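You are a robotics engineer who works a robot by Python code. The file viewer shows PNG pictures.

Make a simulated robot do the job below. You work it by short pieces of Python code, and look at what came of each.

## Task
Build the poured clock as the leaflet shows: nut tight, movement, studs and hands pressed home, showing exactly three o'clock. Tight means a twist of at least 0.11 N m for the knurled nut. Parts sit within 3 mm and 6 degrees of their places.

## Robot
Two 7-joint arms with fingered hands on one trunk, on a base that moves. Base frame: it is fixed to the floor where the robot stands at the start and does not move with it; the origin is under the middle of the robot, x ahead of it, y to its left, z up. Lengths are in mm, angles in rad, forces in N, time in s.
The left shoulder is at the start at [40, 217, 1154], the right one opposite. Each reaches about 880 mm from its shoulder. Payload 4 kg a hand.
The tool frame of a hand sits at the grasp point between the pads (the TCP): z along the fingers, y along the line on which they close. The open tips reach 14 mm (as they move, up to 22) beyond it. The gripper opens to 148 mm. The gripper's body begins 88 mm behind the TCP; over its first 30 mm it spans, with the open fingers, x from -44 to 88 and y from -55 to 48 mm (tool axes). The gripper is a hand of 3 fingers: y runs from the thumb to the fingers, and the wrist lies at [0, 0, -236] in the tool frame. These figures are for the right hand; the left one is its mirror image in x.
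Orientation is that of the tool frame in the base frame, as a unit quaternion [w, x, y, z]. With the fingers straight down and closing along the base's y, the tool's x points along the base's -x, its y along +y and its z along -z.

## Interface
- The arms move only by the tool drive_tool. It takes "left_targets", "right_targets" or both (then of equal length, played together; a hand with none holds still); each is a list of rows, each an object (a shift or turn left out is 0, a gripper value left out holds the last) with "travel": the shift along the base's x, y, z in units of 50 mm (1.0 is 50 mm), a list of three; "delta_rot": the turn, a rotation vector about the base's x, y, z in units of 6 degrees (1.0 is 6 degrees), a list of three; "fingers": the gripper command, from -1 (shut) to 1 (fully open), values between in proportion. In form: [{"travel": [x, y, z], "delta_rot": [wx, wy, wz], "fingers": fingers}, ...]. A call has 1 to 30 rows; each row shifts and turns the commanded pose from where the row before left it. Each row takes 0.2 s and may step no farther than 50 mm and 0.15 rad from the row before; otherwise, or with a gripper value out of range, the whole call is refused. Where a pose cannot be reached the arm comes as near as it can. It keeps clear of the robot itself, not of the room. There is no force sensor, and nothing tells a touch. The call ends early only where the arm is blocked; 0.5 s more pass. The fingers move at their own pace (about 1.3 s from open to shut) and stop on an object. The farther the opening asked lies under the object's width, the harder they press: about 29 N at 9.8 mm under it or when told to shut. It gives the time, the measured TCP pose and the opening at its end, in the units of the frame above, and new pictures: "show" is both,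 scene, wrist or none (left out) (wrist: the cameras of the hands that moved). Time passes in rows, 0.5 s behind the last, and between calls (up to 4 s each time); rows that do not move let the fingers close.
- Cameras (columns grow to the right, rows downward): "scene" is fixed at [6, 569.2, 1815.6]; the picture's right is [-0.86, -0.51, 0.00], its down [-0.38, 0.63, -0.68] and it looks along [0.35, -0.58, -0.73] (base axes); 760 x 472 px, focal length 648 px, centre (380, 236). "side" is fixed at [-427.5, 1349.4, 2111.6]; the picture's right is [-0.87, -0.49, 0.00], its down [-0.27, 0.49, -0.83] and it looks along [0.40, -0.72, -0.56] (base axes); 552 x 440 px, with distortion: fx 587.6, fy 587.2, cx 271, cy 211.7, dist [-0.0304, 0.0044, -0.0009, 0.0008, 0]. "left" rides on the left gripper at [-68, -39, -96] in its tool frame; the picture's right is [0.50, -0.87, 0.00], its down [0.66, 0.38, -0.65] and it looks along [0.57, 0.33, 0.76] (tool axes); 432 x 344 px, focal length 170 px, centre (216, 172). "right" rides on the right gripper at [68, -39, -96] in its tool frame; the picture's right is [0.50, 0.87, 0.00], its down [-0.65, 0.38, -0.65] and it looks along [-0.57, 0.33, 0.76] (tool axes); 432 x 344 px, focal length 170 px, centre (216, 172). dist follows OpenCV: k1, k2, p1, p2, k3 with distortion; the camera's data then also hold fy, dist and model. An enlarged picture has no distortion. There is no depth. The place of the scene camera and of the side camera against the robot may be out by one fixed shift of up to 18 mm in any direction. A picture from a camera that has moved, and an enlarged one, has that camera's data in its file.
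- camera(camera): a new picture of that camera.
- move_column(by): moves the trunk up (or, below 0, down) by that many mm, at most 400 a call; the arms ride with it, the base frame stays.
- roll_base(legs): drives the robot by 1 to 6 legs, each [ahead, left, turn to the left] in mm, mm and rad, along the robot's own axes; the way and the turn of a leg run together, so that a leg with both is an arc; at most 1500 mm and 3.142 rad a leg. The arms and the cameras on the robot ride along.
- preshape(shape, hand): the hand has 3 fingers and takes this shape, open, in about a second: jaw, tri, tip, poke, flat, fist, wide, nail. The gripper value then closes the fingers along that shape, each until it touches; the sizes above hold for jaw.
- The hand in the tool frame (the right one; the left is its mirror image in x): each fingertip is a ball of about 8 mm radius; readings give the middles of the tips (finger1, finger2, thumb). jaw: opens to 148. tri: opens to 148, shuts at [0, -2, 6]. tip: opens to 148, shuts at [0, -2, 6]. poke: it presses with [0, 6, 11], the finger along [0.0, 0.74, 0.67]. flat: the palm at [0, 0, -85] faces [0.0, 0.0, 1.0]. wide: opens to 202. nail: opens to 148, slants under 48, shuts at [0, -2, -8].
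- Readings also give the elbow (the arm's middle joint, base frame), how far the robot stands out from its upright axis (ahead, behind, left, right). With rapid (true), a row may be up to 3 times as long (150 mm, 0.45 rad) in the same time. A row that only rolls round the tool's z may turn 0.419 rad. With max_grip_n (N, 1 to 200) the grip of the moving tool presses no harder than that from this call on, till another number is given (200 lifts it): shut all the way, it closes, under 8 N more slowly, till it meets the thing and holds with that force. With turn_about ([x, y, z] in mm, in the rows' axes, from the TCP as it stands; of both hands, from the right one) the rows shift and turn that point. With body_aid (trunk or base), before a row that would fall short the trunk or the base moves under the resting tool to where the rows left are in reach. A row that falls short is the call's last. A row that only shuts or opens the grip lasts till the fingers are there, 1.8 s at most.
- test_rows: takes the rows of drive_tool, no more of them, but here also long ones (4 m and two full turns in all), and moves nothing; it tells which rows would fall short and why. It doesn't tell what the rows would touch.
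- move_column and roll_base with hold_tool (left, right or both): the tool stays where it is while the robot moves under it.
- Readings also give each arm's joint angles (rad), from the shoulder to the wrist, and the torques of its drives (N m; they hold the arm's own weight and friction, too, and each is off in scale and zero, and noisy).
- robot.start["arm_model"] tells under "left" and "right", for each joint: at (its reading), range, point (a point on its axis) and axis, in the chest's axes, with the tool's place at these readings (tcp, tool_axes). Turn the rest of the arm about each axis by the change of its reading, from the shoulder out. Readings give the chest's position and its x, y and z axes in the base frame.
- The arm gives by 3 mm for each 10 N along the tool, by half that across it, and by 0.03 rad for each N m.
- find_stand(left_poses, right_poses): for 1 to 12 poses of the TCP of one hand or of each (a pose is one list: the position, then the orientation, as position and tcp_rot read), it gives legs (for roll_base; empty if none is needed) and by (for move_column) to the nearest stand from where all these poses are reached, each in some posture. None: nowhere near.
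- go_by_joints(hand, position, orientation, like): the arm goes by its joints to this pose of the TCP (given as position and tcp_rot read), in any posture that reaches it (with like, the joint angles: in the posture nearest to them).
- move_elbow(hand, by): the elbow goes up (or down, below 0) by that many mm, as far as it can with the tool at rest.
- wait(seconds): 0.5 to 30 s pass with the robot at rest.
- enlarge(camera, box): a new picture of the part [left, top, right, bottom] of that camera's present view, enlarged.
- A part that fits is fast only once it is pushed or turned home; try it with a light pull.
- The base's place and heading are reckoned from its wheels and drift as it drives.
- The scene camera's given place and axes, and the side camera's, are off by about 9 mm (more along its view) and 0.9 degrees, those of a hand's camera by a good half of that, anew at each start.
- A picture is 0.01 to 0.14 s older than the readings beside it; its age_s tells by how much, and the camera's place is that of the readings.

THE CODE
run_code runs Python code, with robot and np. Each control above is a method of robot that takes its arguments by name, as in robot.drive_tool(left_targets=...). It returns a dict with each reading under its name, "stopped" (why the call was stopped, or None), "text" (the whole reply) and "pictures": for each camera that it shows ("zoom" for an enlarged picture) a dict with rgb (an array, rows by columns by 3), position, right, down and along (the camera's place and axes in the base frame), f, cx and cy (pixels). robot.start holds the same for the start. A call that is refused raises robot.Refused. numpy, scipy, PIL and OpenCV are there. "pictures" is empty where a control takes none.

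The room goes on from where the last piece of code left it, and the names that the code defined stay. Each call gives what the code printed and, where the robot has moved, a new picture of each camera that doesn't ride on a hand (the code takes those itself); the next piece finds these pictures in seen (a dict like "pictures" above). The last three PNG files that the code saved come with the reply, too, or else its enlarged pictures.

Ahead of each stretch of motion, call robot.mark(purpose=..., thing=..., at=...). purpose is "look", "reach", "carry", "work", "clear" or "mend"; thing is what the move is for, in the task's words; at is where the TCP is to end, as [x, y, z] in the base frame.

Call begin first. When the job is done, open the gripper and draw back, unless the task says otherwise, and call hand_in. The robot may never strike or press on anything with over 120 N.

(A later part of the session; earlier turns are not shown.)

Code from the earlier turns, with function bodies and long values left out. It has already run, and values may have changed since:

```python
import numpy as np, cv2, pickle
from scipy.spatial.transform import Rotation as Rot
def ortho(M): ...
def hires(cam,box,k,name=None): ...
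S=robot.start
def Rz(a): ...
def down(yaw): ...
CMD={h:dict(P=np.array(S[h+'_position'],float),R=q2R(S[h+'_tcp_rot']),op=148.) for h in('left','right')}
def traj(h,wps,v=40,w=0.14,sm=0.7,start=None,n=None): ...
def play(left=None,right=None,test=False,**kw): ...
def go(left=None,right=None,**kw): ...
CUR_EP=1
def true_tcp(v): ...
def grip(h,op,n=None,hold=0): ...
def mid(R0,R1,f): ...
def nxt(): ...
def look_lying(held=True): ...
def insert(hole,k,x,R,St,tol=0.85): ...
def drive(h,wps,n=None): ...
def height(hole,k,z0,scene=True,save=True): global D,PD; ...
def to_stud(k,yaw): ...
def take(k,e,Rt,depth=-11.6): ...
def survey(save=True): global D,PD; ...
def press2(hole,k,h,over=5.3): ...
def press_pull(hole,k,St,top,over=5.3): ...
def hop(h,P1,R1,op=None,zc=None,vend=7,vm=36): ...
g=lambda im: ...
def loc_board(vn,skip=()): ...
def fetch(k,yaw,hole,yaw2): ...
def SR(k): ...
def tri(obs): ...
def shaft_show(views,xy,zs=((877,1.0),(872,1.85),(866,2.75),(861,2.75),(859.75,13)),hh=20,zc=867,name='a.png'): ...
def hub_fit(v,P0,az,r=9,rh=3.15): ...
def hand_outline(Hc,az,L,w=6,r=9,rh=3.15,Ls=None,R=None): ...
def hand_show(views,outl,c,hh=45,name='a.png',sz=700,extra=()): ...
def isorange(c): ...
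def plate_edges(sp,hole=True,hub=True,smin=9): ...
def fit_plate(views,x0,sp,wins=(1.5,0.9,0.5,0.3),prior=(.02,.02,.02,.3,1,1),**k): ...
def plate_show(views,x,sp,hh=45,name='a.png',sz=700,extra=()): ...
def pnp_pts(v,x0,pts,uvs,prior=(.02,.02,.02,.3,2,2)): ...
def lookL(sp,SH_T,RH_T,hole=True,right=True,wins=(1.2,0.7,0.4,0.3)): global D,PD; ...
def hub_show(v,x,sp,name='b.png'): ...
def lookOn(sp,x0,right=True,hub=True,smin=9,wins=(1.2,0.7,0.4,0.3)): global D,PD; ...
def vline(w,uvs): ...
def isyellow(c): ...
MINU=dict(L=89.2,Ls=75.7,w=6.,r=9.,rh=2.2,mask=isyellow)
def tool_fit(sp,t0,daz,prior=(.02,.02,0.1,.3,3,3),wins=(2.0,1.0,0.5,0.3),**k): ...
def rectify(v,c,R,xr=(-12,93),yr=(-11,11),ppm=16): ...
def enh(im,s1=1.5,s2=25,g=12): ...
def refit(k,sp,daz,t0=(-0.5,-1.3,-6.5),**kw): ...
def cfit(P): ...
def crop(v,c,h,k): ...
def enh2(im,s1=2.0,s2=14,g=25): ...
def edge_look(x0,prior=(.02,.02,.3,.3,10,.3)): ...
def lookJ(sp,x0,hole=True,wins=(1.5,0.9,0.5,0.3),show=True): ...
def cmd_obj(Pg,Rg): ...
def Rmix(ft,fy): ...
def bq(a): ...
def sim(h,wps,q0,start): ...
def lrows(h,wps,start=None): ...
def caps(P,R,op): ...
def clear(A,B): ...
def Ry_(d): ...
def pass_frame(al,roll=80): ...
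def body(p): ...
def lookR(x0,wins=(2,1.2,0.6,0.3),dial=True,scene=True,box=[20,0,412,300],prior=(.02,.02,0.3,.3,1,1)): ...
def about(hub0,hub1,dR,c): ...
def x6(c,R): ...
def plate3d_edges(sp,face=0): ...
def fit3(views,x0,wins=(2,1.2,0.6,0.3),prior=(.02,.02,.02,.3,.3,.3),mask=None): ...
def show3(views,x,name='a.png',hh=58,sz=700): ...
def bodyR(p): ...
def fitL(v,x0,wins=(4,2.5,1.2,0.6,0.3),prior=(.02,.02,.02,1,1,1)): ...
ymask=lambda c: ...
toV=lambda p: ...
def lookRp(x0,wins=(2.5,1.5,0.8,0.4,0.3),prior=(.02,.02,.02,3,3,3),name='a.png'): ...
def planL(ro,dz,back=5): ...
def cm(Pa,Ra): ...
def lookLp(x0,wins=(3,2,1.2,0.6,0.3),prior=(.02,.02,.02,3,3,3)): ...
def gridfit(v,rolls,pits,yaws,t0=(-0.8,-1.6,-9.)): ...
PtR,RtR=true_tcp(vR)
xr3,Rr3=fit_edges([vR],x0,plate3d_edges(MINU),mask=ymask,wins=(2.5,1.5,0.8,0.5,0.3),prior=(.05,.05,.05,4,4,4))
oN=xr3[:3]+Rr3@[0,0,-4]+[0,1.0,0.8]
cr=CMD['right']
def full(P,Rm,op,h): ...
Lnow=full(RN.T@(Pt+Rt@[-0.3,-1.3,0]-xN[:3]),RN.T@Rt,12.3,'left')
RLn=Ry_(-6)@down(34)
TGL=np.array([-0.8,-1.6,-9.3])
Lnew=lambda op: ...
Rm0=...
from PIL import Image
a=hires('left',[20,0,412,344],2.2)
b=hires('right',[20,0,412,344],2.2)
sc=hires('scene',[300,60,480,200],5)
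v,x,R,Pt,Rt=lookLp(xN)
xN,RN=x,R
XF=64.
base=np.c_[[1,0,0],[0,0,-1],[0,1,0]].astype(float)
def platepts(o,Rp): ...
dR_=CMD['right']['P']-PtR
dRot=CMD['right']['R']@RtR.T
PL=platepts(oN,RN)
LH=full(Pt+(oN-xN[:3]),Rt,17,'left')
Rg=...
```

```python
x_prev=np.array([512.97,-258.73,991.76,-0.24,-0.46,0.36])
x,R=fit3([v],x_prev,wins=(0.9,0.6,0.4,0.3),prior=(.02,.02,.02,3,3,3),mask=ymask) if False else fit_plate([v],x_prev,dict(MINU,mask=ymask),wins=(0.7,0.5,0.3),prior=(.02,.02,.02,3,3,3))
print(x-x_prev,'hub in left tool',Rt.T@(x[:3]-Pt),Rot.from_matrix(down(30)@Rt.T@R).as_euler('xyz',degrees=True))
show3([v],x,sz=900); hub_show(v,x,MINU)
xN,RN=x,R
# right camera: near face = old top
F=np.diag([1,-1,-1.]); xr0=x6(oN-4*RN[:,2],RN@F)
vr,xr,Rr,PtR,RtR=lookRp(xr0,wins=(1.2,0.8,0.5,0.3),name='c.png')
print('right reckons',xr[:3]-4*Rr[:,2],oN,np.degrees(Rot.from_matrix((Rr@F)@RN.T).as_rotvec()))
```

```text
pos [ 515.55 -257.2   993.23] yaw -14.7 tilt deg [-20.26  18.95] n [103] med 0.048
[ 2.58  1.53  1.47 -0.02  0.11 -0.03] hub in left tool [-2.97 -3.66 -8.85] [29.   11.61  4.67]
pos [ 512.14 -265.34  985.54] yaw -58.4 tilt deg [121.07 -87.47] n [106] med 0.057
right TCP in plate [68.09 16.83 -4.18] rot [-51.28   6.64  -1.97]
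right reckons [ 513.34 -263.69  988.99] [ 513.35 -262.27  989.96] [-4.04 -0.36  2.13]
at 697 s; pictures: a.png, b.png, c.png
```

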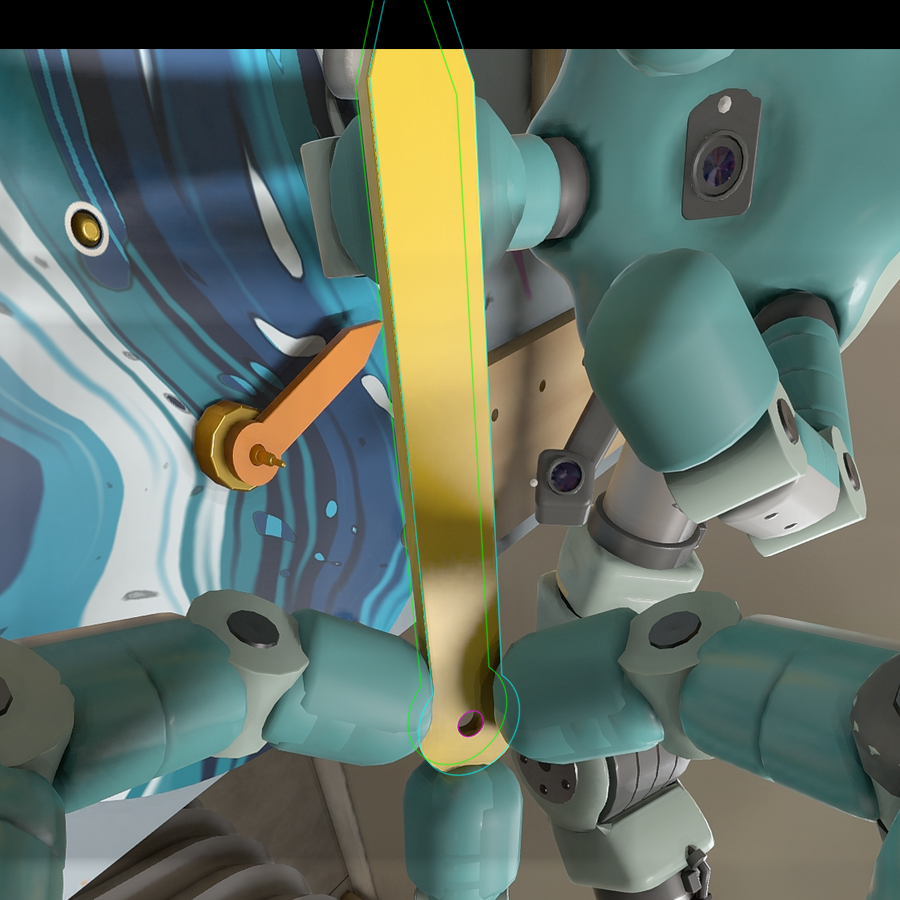

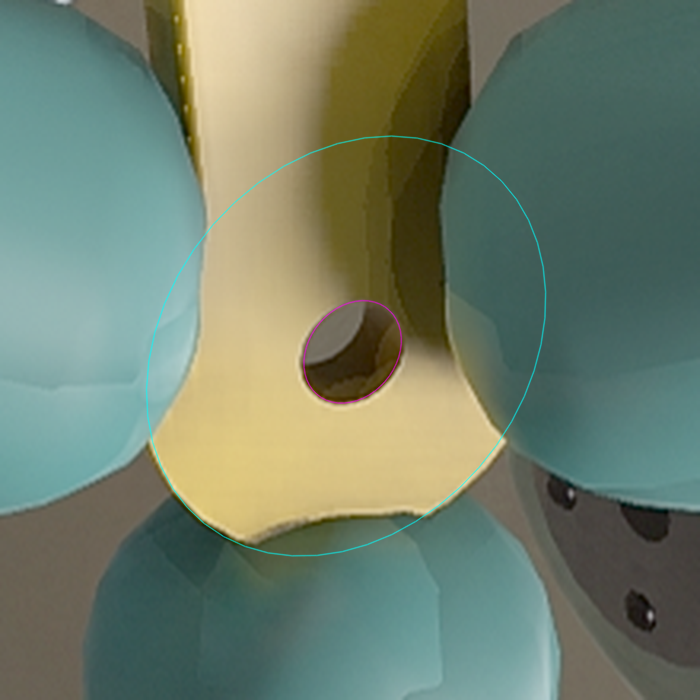

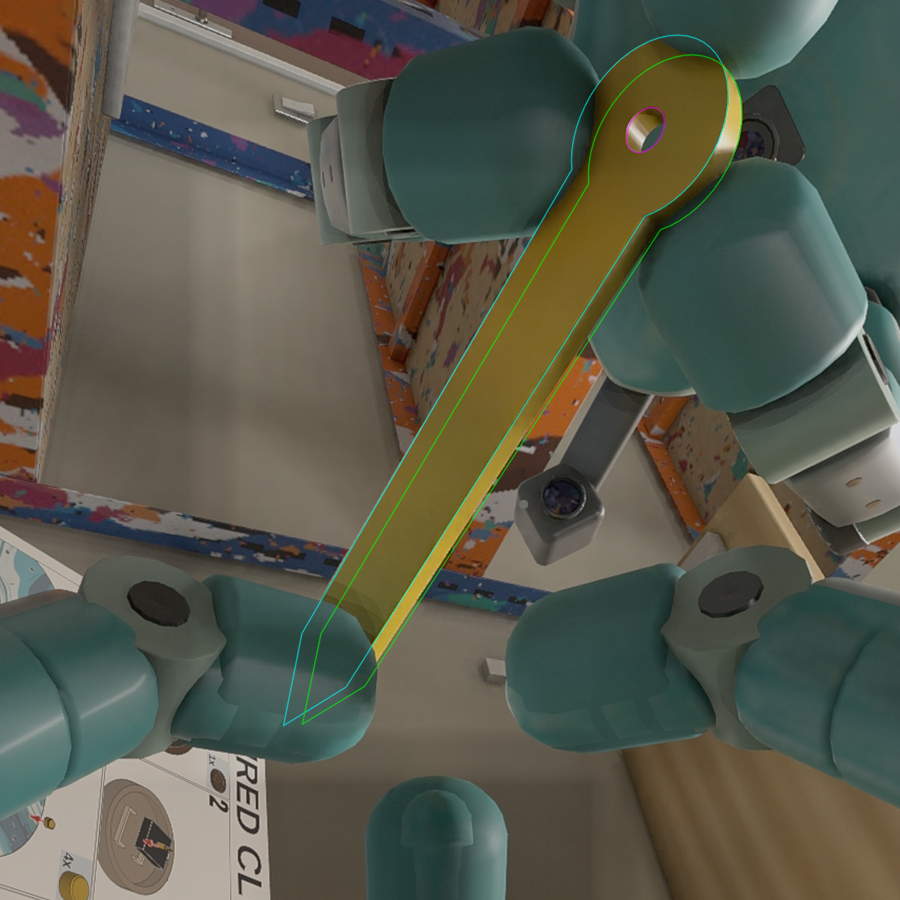

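```python
oN=xr[:3]-4*Rr[:,2]; RN=Rr@F
PL=platepts(oN,RN)
an=60; Rin=base@Rz(np.pi)@Rz(np.radians(an)); Tin=np.array([XF,0,-5.5])-Rin@np.array([-0.2,-1.2,-10])
Rg=RN@Rin; Pg=oN+RN@Tin; z=Rg[:,2]
dR_=CMD['right']['P']-PtR; dRot=CMD['right']['R']@RtR.T
w=[dict(P=PtR-RtR[:,2]*6-RN[:,1]*4,R=mid(RtR,Rg,0.12),op=22,v=10),dict(P=Pg-z*38,R=mid(RtR,Rg,0.6),op=26,v=14),dict(P=Pg-z*28,R=Rg,op=28,v=10)]
t,out,worst,zmin=sim('right',w,S['right_joint angles'],dict(P=PtR,R=RtR,op=20))
print(len(t),worst,[round(clear(full(p['P'],p['R'],p['op'],'right'),PL)) for p in t],[round(clear(full(p['P'],p['R'],p['op'],'right'),LH)) for p in t])
print((Rin@np.array([[np.cos(np.radians(a)),np.sin(np.radians(a)),0] for a in (30,150,270)]).T).T.round(2),'cam',Tin+Rin@np.array([68,-39,-96]))
wc=[dict(a,P=a['P']+dR_,R=dRot@a['R']) for a in w]
tt=traj('right',wc)
if min(clear(full(p['P'],p['R'],p['op'],'right'),PL) for p in t)>12 and play(right=tt,test=True):
    robot.mark(purpose='mend',thing='minute hand',at=(Pg+dR_).tolist())
    play(right=tt)
    print(S['right_joint angles'],S['left_opening'])
    a=hires('left',[20,0,412,344],2.2); b=hires('right',[20,0,412,344],2.2)
    Image.fromarray(np.hstack([a['rgb'],b['rgb']])).save('a.png')
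```

```text
11 0.2542778677266755 [13, 18, 21, 23, 24, 25, 24, 23, 20, 18, 18] [30, 32, 32, 31, 30, 31, 31, 31, 32, 34, 35]
[[-0.    0.    1.  ]
 [ 0.87  0.   -0.5 ]
 [-0.87  0.   -0.5 ]] cam [ -2.84 -86.    34.66]
[1.11, 0.386, -0.834, 1.288, 2.393, -1.641, 0.719] 13.1
at 700 s; pictures: scene, side, a.png
```

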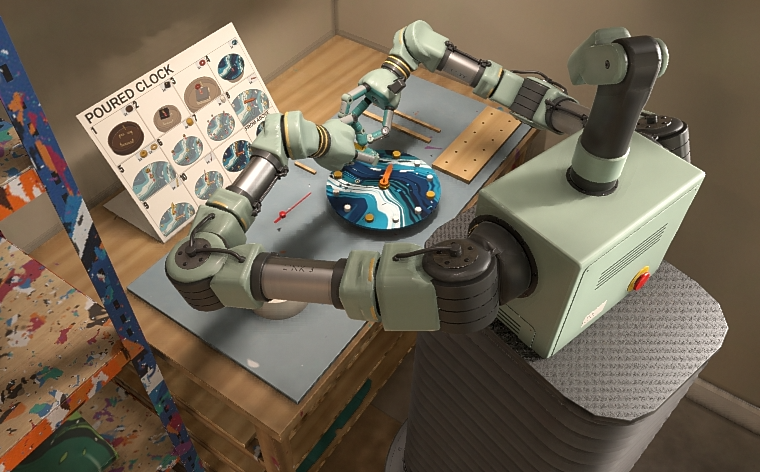

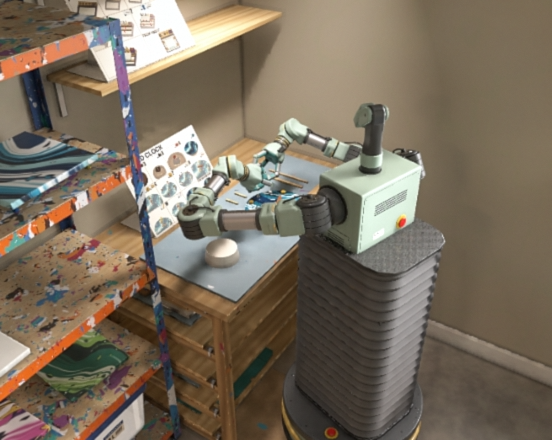

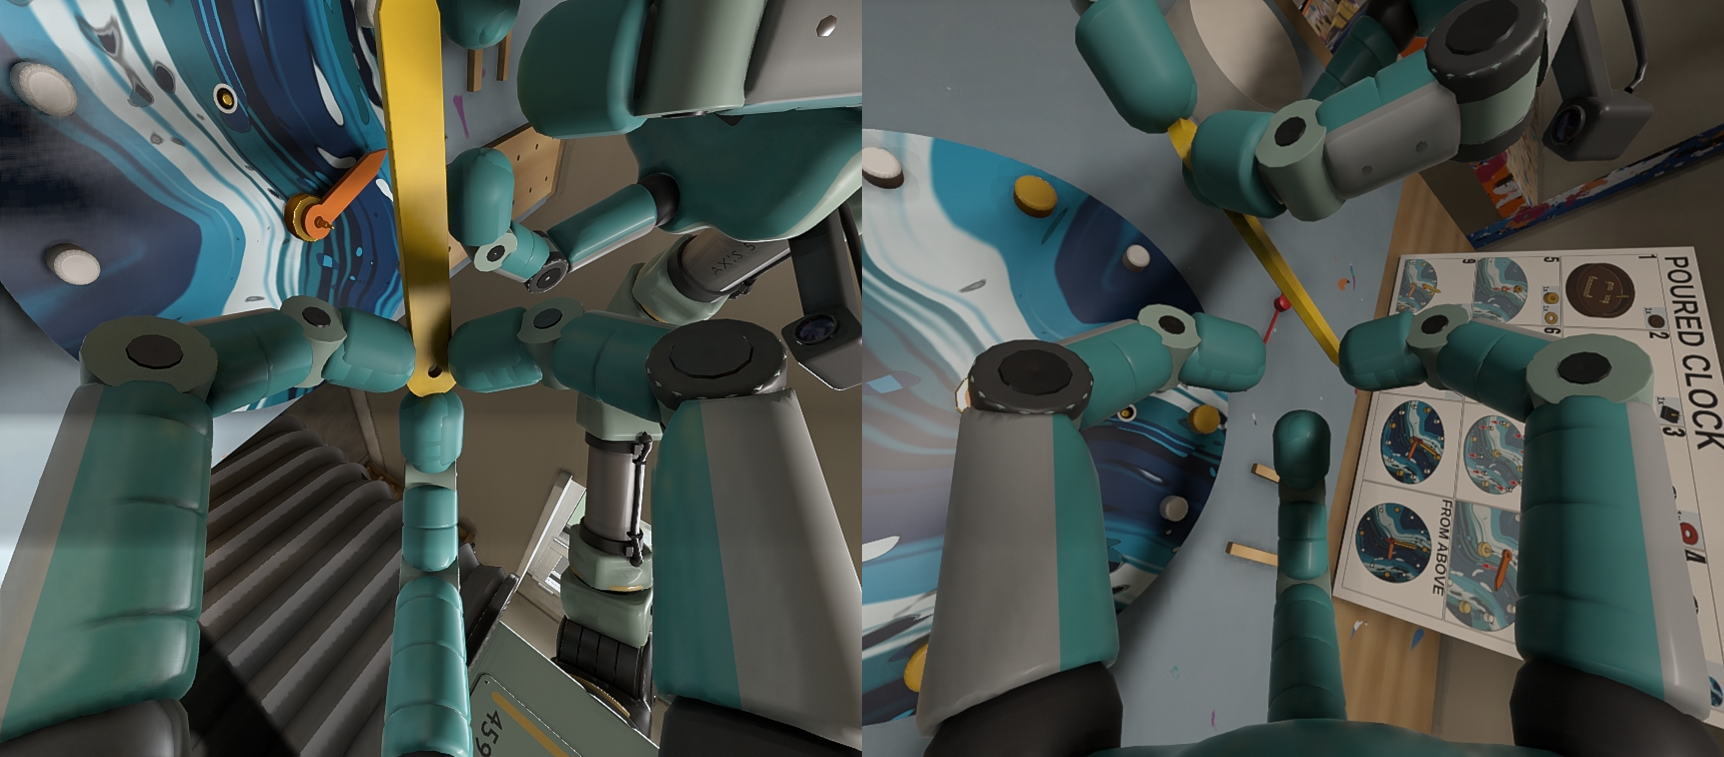

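```python
vr2=hires('right',[100,20,330,230],5,'r%d'%nxt()); vr2['ep']=CUR_EP; vr2['e']=np.zeros(6); PtR,RtR=true_tcp(vr2)
print('right in plate',RN.T@(PtR-oN),'want',Tin-np.array([0,28,0]),np.degrees(Rot.from_matrix((RN.T@RtR)@Rin.T).as_rotvec()))
xo=x6(oN,RN)
show3([vr2],xo,name='a.png',sz=1100)
vl=hires('left',[120,0,412,230],4,'l%d'%nxt()); vl['ep']=CUR_EP; vl['e']=np.zeros(6)
Image.fromarray(vl['rgb']).save('b.png')
```

```text
right in plate [ 64.85 -17.87  -5.84] want [ 64.94 -18.    -4.73] [-0.3   0.09 -0.28]
at 700 s; pictures: a.png, b.png
```

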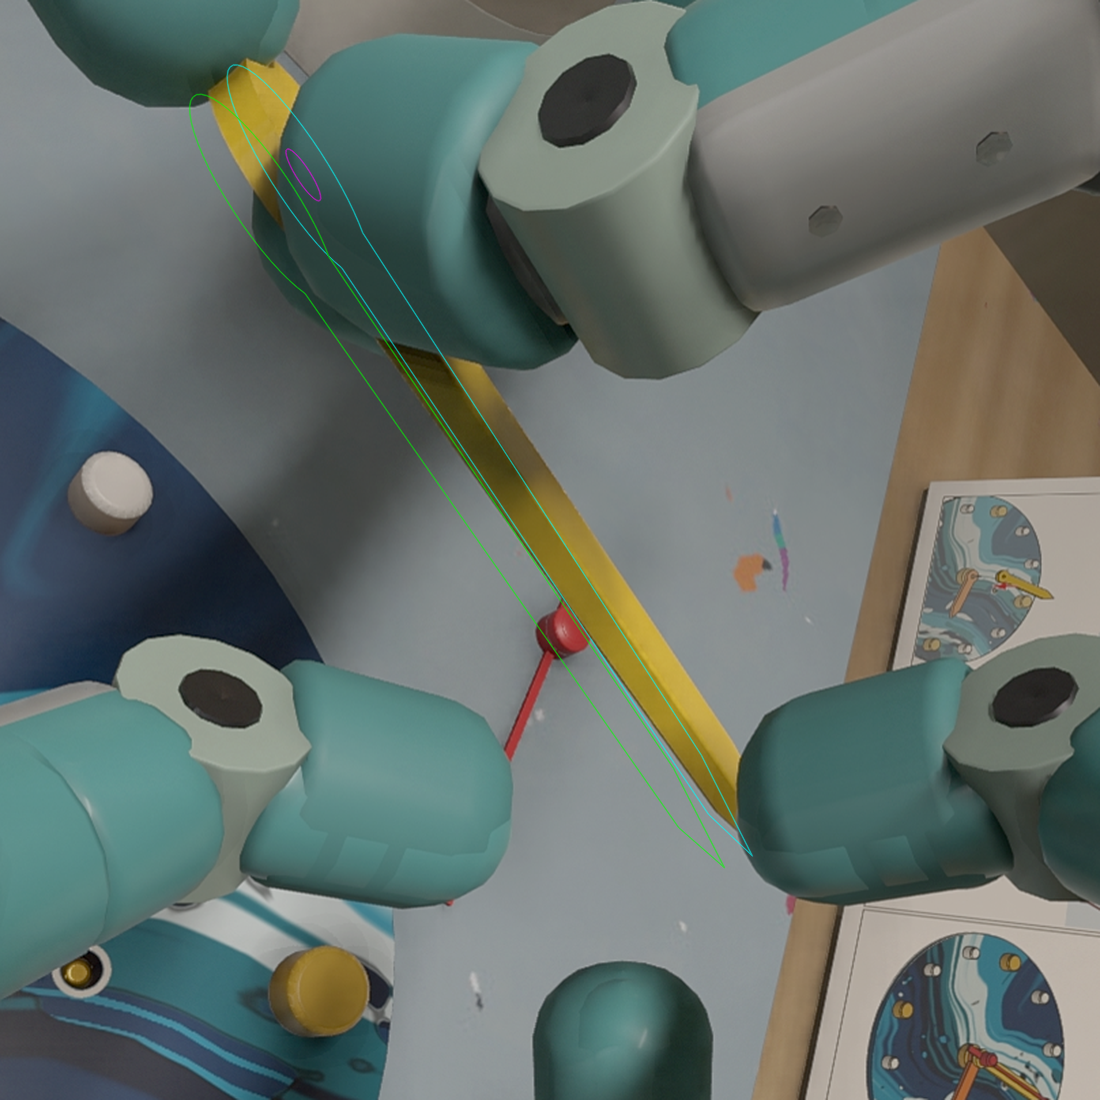

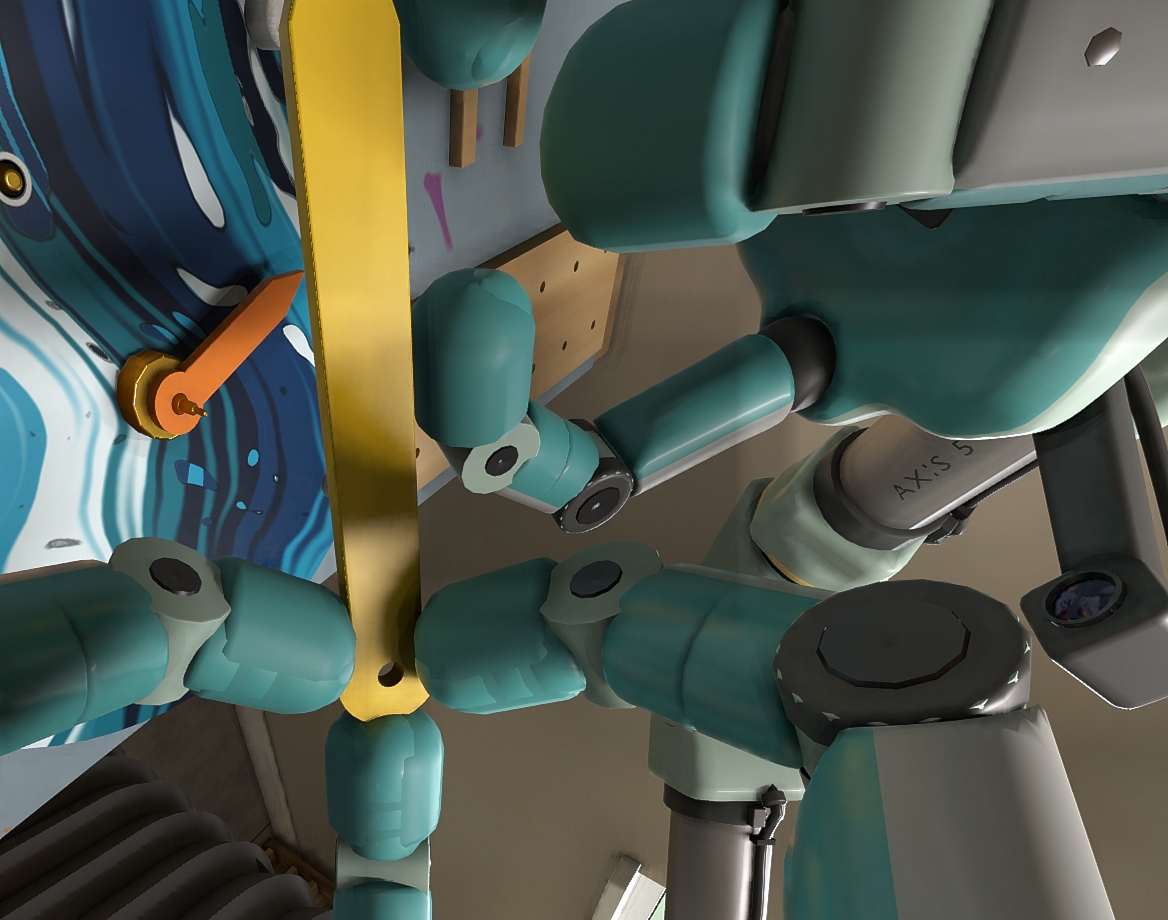

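```python
best=None
for dz in (2,3.5):
  for dy in (0,2):
    x0=x6(oN+RN@np.array([0,dy,dz]),RN)
    x,R=fit3([vr,vr2],x0,wins=(2.5,1.5,0.8,0.5,0.3),prior=(.02,.02,.02,1,1,1),mask=ymask)
    print(RN.T@(x[:3]-oN),np.degrees(Rot.from_matrix(RN.T@R).as_rotvec()))
show3([vr,vr2],x,sz=900)
```

```text
pos [ 513.74 -261.48  990.01] yaw -11.6 tilt deg [-27.31  17.01] n [106, 80] med 0.059
[-0.43  1.49  1.91] [-2.18 -1.34  1.19]
pos [ 513.74 -261.49  990.01] yaw -11.6 tilt deg [-27.25  16.99] n [106, 80] med 0.054
[-0.43  1.49  1.91] [-2.12 -1.35  1.2 ]
pos [ 513.73 -261.48  990.  ] yaw -11.6 tilt deg [-27.29  17.01] n [106, 79] med 0.058
[-0.43  1.5   1.9 ] [-2.16 -1.34  1.19]
pos [ 513.74 -261.47  990.01] yaw -11.6 tilt deg [-27.31  17.02] n [107, 80] med 0.056
[-0.43  1.51  1.91] [-2.18 -1.34  1.18]
at 700 s; pictures: a.png
```

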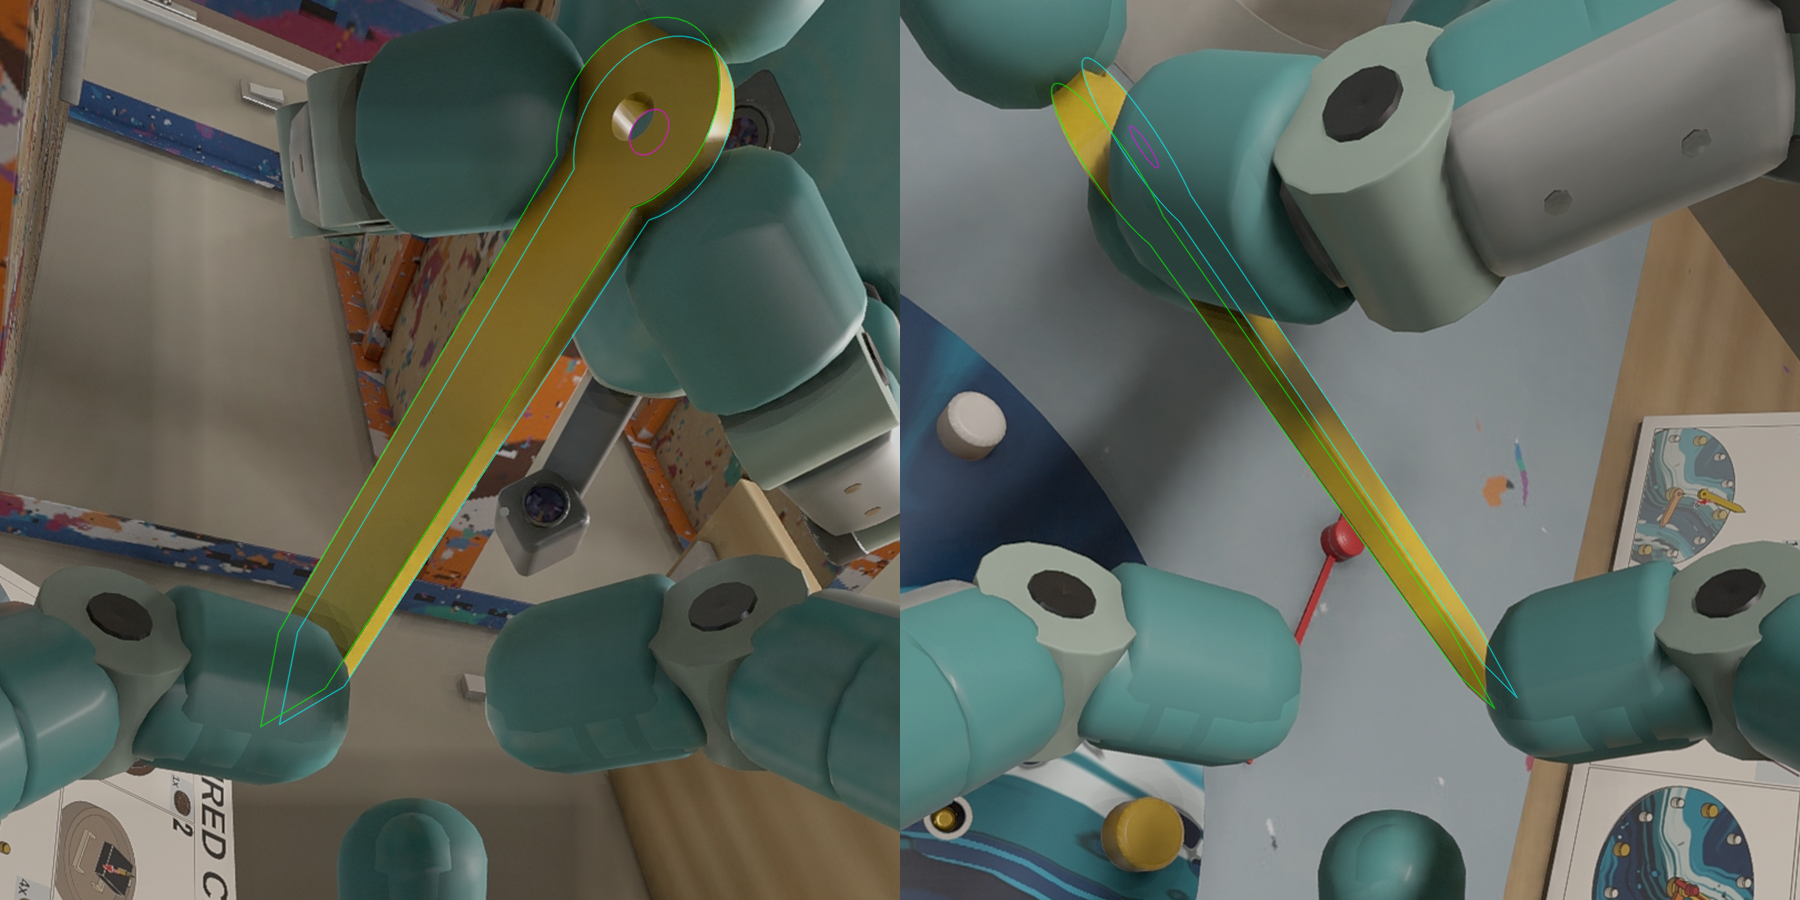

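```python
oN,RN=x[:3].copy(),R.copy(); PL=platepts(oN,RN)
Rg=RN@Rin; Pg=oN+RN@Tin; z=Rg[:,2]
dR_=CMD['right']['P']-PtR; dRot=CMD['right']['R']@RtR.T
print(dR_,RN.T@(PtR-oN),Tin)
w=[dict(P=Pg-z*18-RN[:,2]*0.3,R=Rg,op=30,v=8),dict(P=Pg,v=6)]
t=traj('right',w,start=dict(P=PtR,R=RtR,op=28))
print(len(t),[round(clear(full(p['P'],p['R'],p['op'],'right'),PL),1) for p in t],[round(clear(full(p['P'],p['R'],p['op'],'right'),LH)) for p in t])
wc=[dict(w[0],P=w[0]['P']+dR_,R=dRot@Rg),dict(P=Pg+dR_,v=6)]
go(right=traj('right',wc))
vr3=hires('right',[100,20,330,230],5,'r%d'%nxt()); vr3['ep']=CUR_EP; vr3['e']=np.zeros(6); PtR,RtR=true_tcp(vr3)
print('right in plate',RN.T@(PtR-oN),'want',Tin,np.degrees(Rot.from_matrix((RN.T@RtR)@Rin.T).as_rotvec()),S['left_opening'])
show3([vr3],x6(oN,RN),name='a.png',sz=1000)
vl=hires('left',[120,0,412,230],3.5,'l%d'%nxt()); Image.fromarray(vl['rgb']).save('b.png')
```

```text
[ 0.29 -0.34  0.05] [ 64.66 -20.38 -10.03] [64.94 10.   -4.73]
7 [np.float64(18.9), np.float64(15.0), np.float64(9.7), np.float64(5.9), np.float64(4.0), np.float64(3.7), np.float64(3.7)] [34, 32, 29, 26, 25, 24, 24]
right in plate [65.85 10.02 -4.16] want [64.94 10.   -4.73] [ 0.1  -0.15  0.01] 13.1
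at 701 s; pictures: scene, side, a.png, b.png
```

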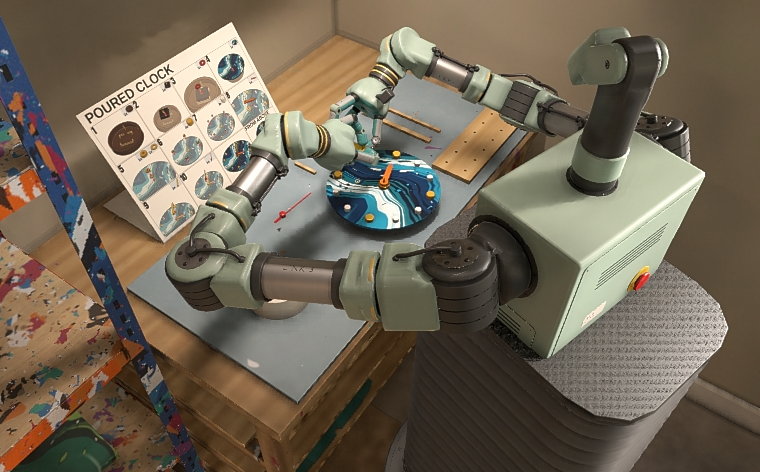

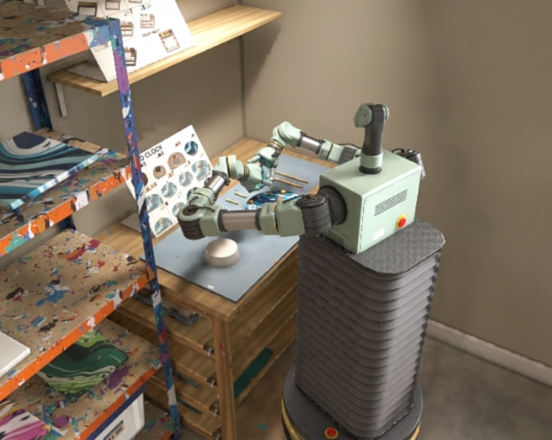

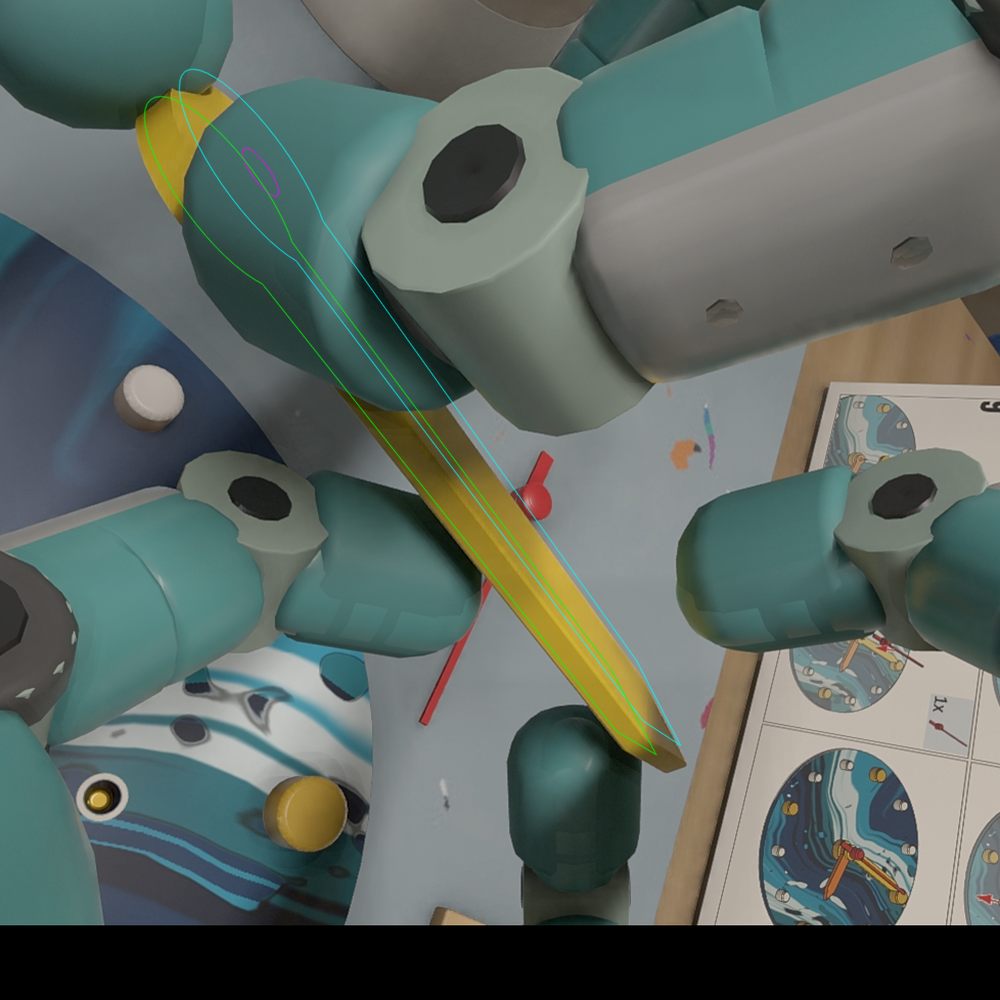

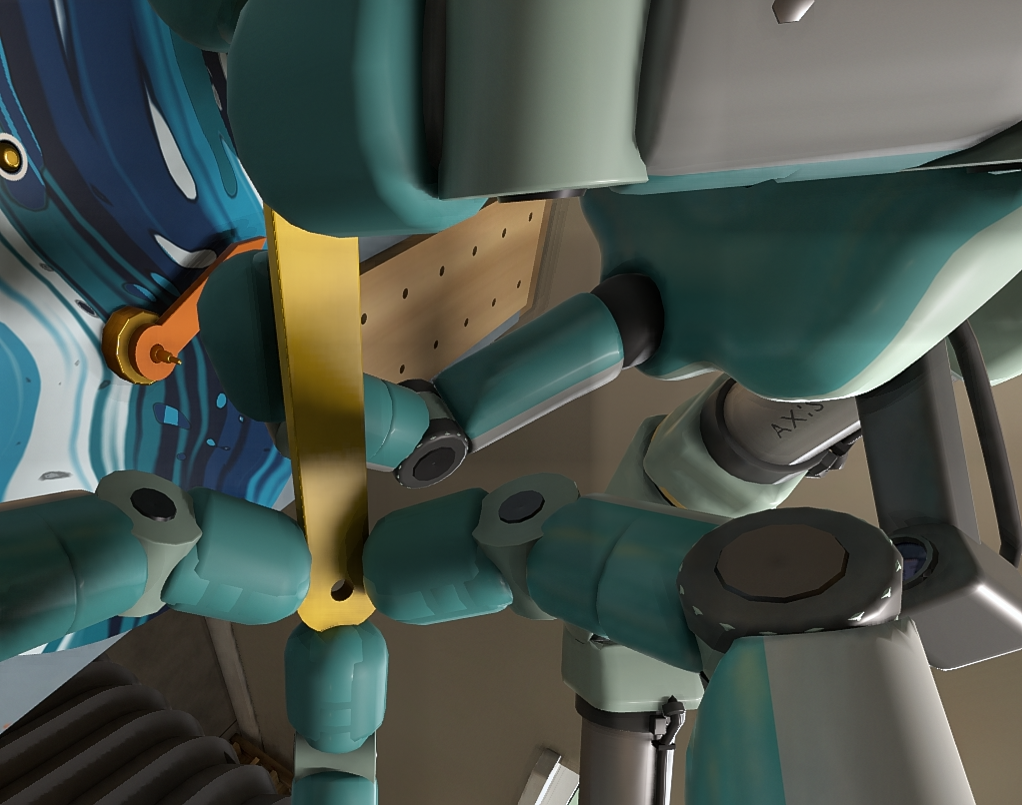

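```python
x,R=fit3([vr3],x6(oN+RN@np.array([1.5,0,-0.8]),RN),wins=(1.2,0.8,0.5,0.3),prior=(.02,.02,.02,10,10,10),mask=ymask)
print(RN.T@(x[:3]-oN),np.degrees(Rot.from_matrix(RN.T@R).as_rotvec()),'TCP in plate',R.T@(PtR-x[:3]),Tin)
show3([vr3],x,sz=900)
```

```text
pos [ 515.12 -263.11  990.04] yaw -11.7 tilt deg [-28.21  17.14] n [73] med 0.034
[ 1.71 -1.25 -0.33] [-0.9  -0.05 -0.28] TCP in plate [64.08 11.65 -3.7 ] [64.94 10.   -4.73]
at 701 s; pictures: a.png
```

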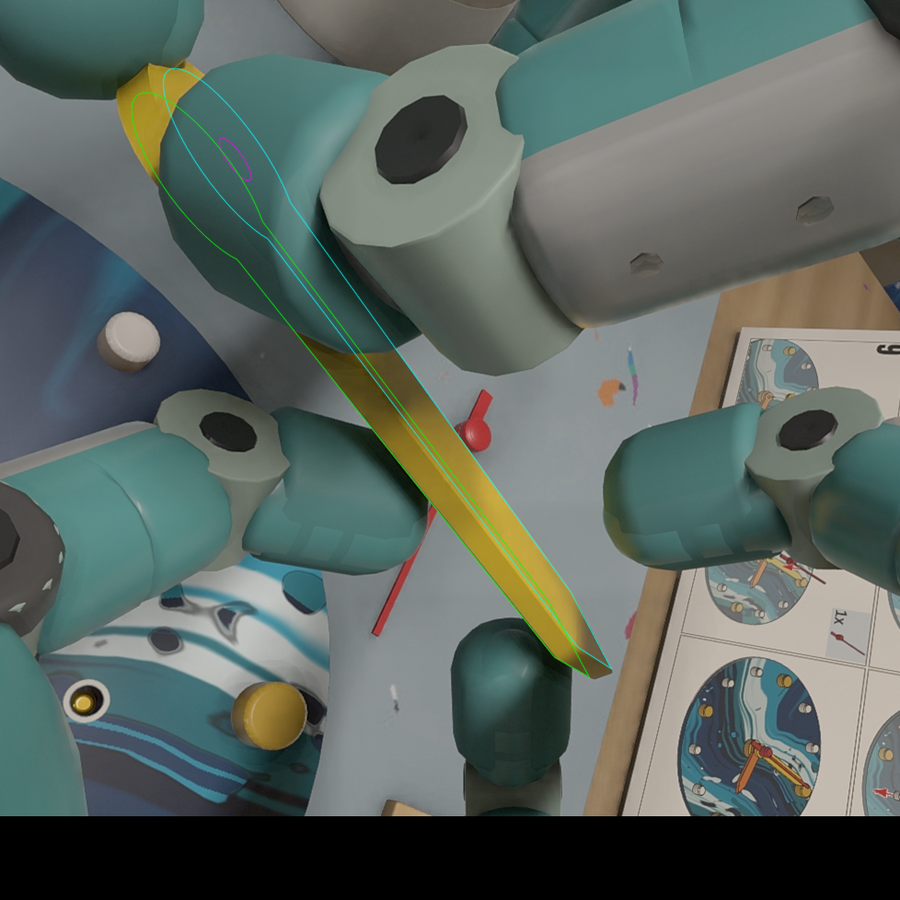

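```python
d=RN@np.array([0,-1.6,-1.0])
drive('right',[dict(P=CMD['right']['P']+d,R=CMD['right']['R'],op=22)])
r=grip('right',0,n=5,hold=2)
print(S['right_opening'],S['left_opening'])
vr4=hires('right',[100,20,330,230],5,'r%d'%nxt()); vr4['ep']=CUR_EP; vr4['e']=np.zeros(6); PtR,RtR=true_tcp(vr4)
x,R=fit3([vr4],x,wins=(1.5,0.8,0.5,0.3),prior=(.02,.02,.02,3,3,3),mask=ymask)
print('TCP in plate',R.T@(PtR-x[:3]),Tin,np.degrees(Rot.from_matrix((R.T@RtR)@Rin.T).as_rotvec()))
show3([vr4],x,name='a.png',sz=900)
vl=hires('left',[120,0,412,230],3.5,'l%d'%nxt()); Image.fromarray(vl['rgb']).save('b.png')
```

```text
3.3 13.3
pos [ 513.49 -263.12  993.15] yaw -11.0 tilt deg [-30.21  17.48] n [74] med 0.029
TCP in plate [65.27 11.43 -4.87] [64.94 10.   -4.73] [ 3.12 -0.07 -0.29]
at 704 s; pictures: scene, side, a.png, b.png
```

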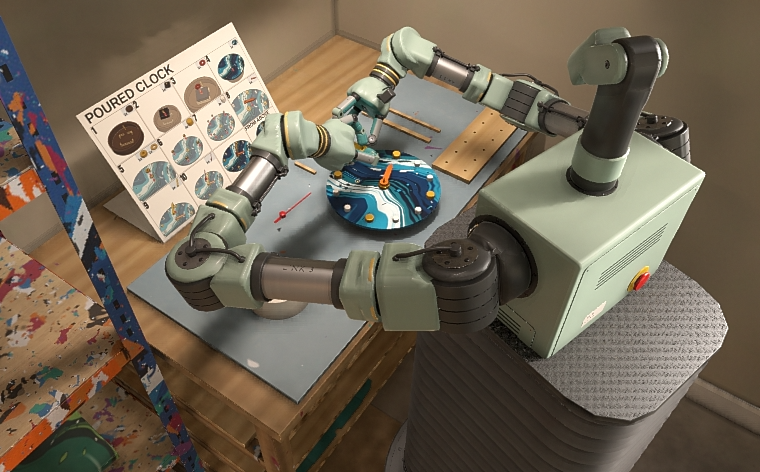

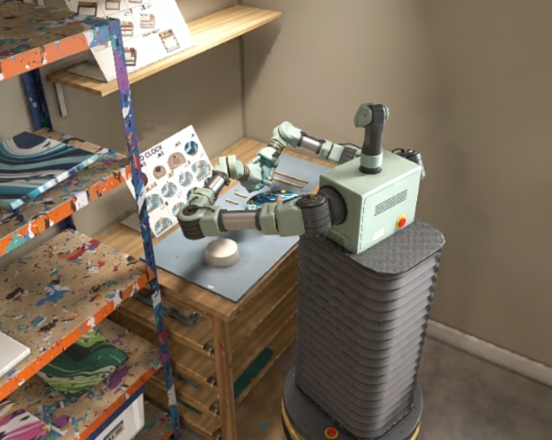

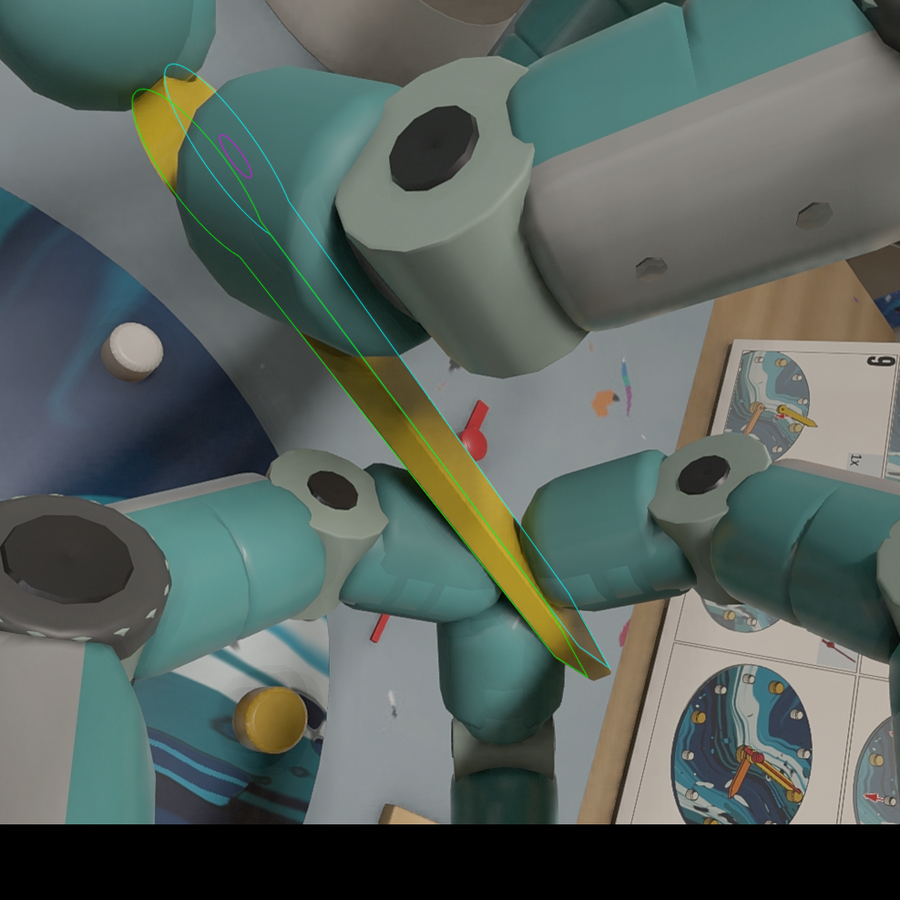

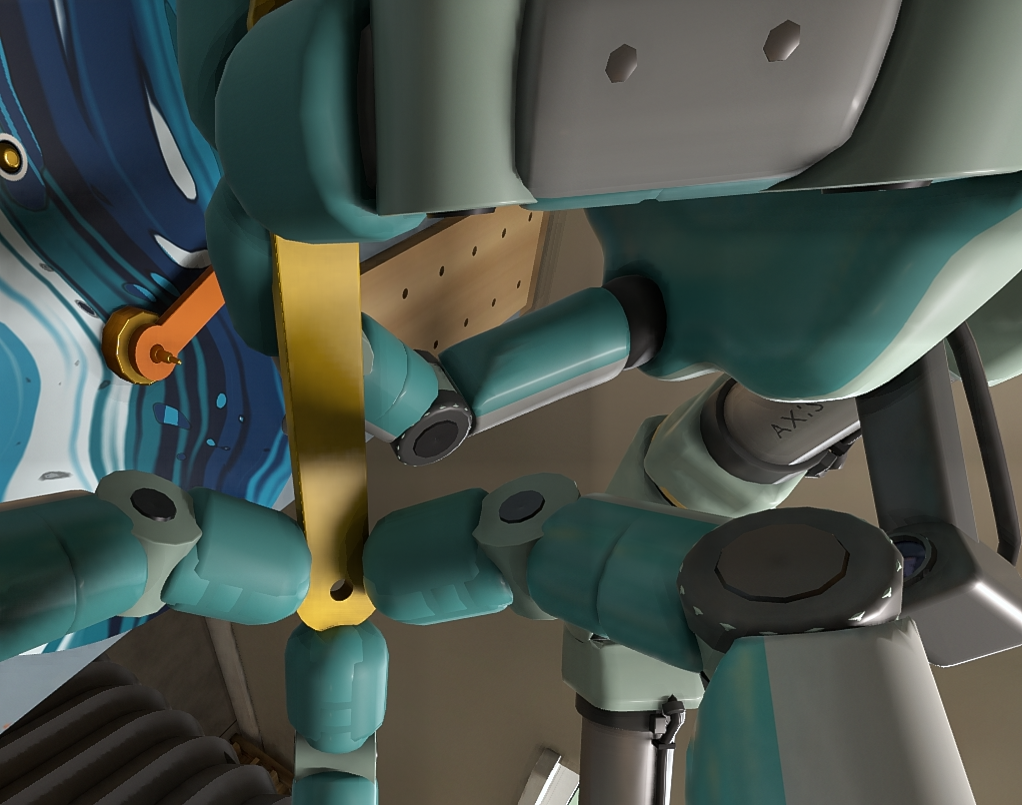

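```python
xR5,RR5=x.copy(),R.copy()
grip('left',27,hold=1)
print(S['right_opening'],S['left_opening'])
vr5=hires('right',[100,20,330,230],5,'r%d'%nxt()); vr5['ep']=CUR_EP; vr5['e']=np.zeros(6); PtR,RtR=true_tcp(vr5)
x,R=fit3([vr5],x,wins=(1.5,0.8,0.5,0.3),prior=(.02,.02,.02,3,3,3),mask=ymask)
print('TCP in plate',R.T@(PtR-x[:3]),Tin,np.degrees(Rot.from_matrix((R.T@RtR)@Rin.T).as_rotvec()))
xR5,RR5=x.copy(),R.copy()
show3([vr5],x,name='c.png',sz=800)
vl=hires('left',[120,20,330,230],6,'l%d'%nxt()); vl['ep']=CUR_EP; vl['e']=np.zeros(6); Pt,Rt=true_tcp(vl)
x,R=fit3([vl],x6(x_prev[:3],RR5),wins=(1.5,0.8,0.5,0.3),prior=(.02,.02,.02,1,1,1),mask=ymask)
print('hub in left tool',Rt.T@(x[:3]-Pt),Rot.from_matrix(down(30)@Rt.T@R).as_euler('xyz',degrees=True),np.degrees(Rot.from_matrix(RR5.T@R).as_rotvec()))
show3([vl],x,sz=900); hub_show(vl,x,MINU)
```

```text
3.3 25.9
pos [ 514.19 -261.93  993.91] yaw -11.5 tilt deg [-30.77  19.  ] n [82] med 0.058
TCP in plate [65.08 11.06 -4.54] [64.94 10.   -4.73] [ 3.98 -1.39 -0.02]
pos [ 514.23 -256.9   993.79] yaw -13.2 tilt deg [-29.48  20.34] n [112] med 0.047
hub in left tool [-1.72 -3.22 -9.11] [19.81 10.9   4.69] [ 0.92  1.47 -1.07]
at 705 s; pictures: scene, side, c.png, a.png, b.png
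```

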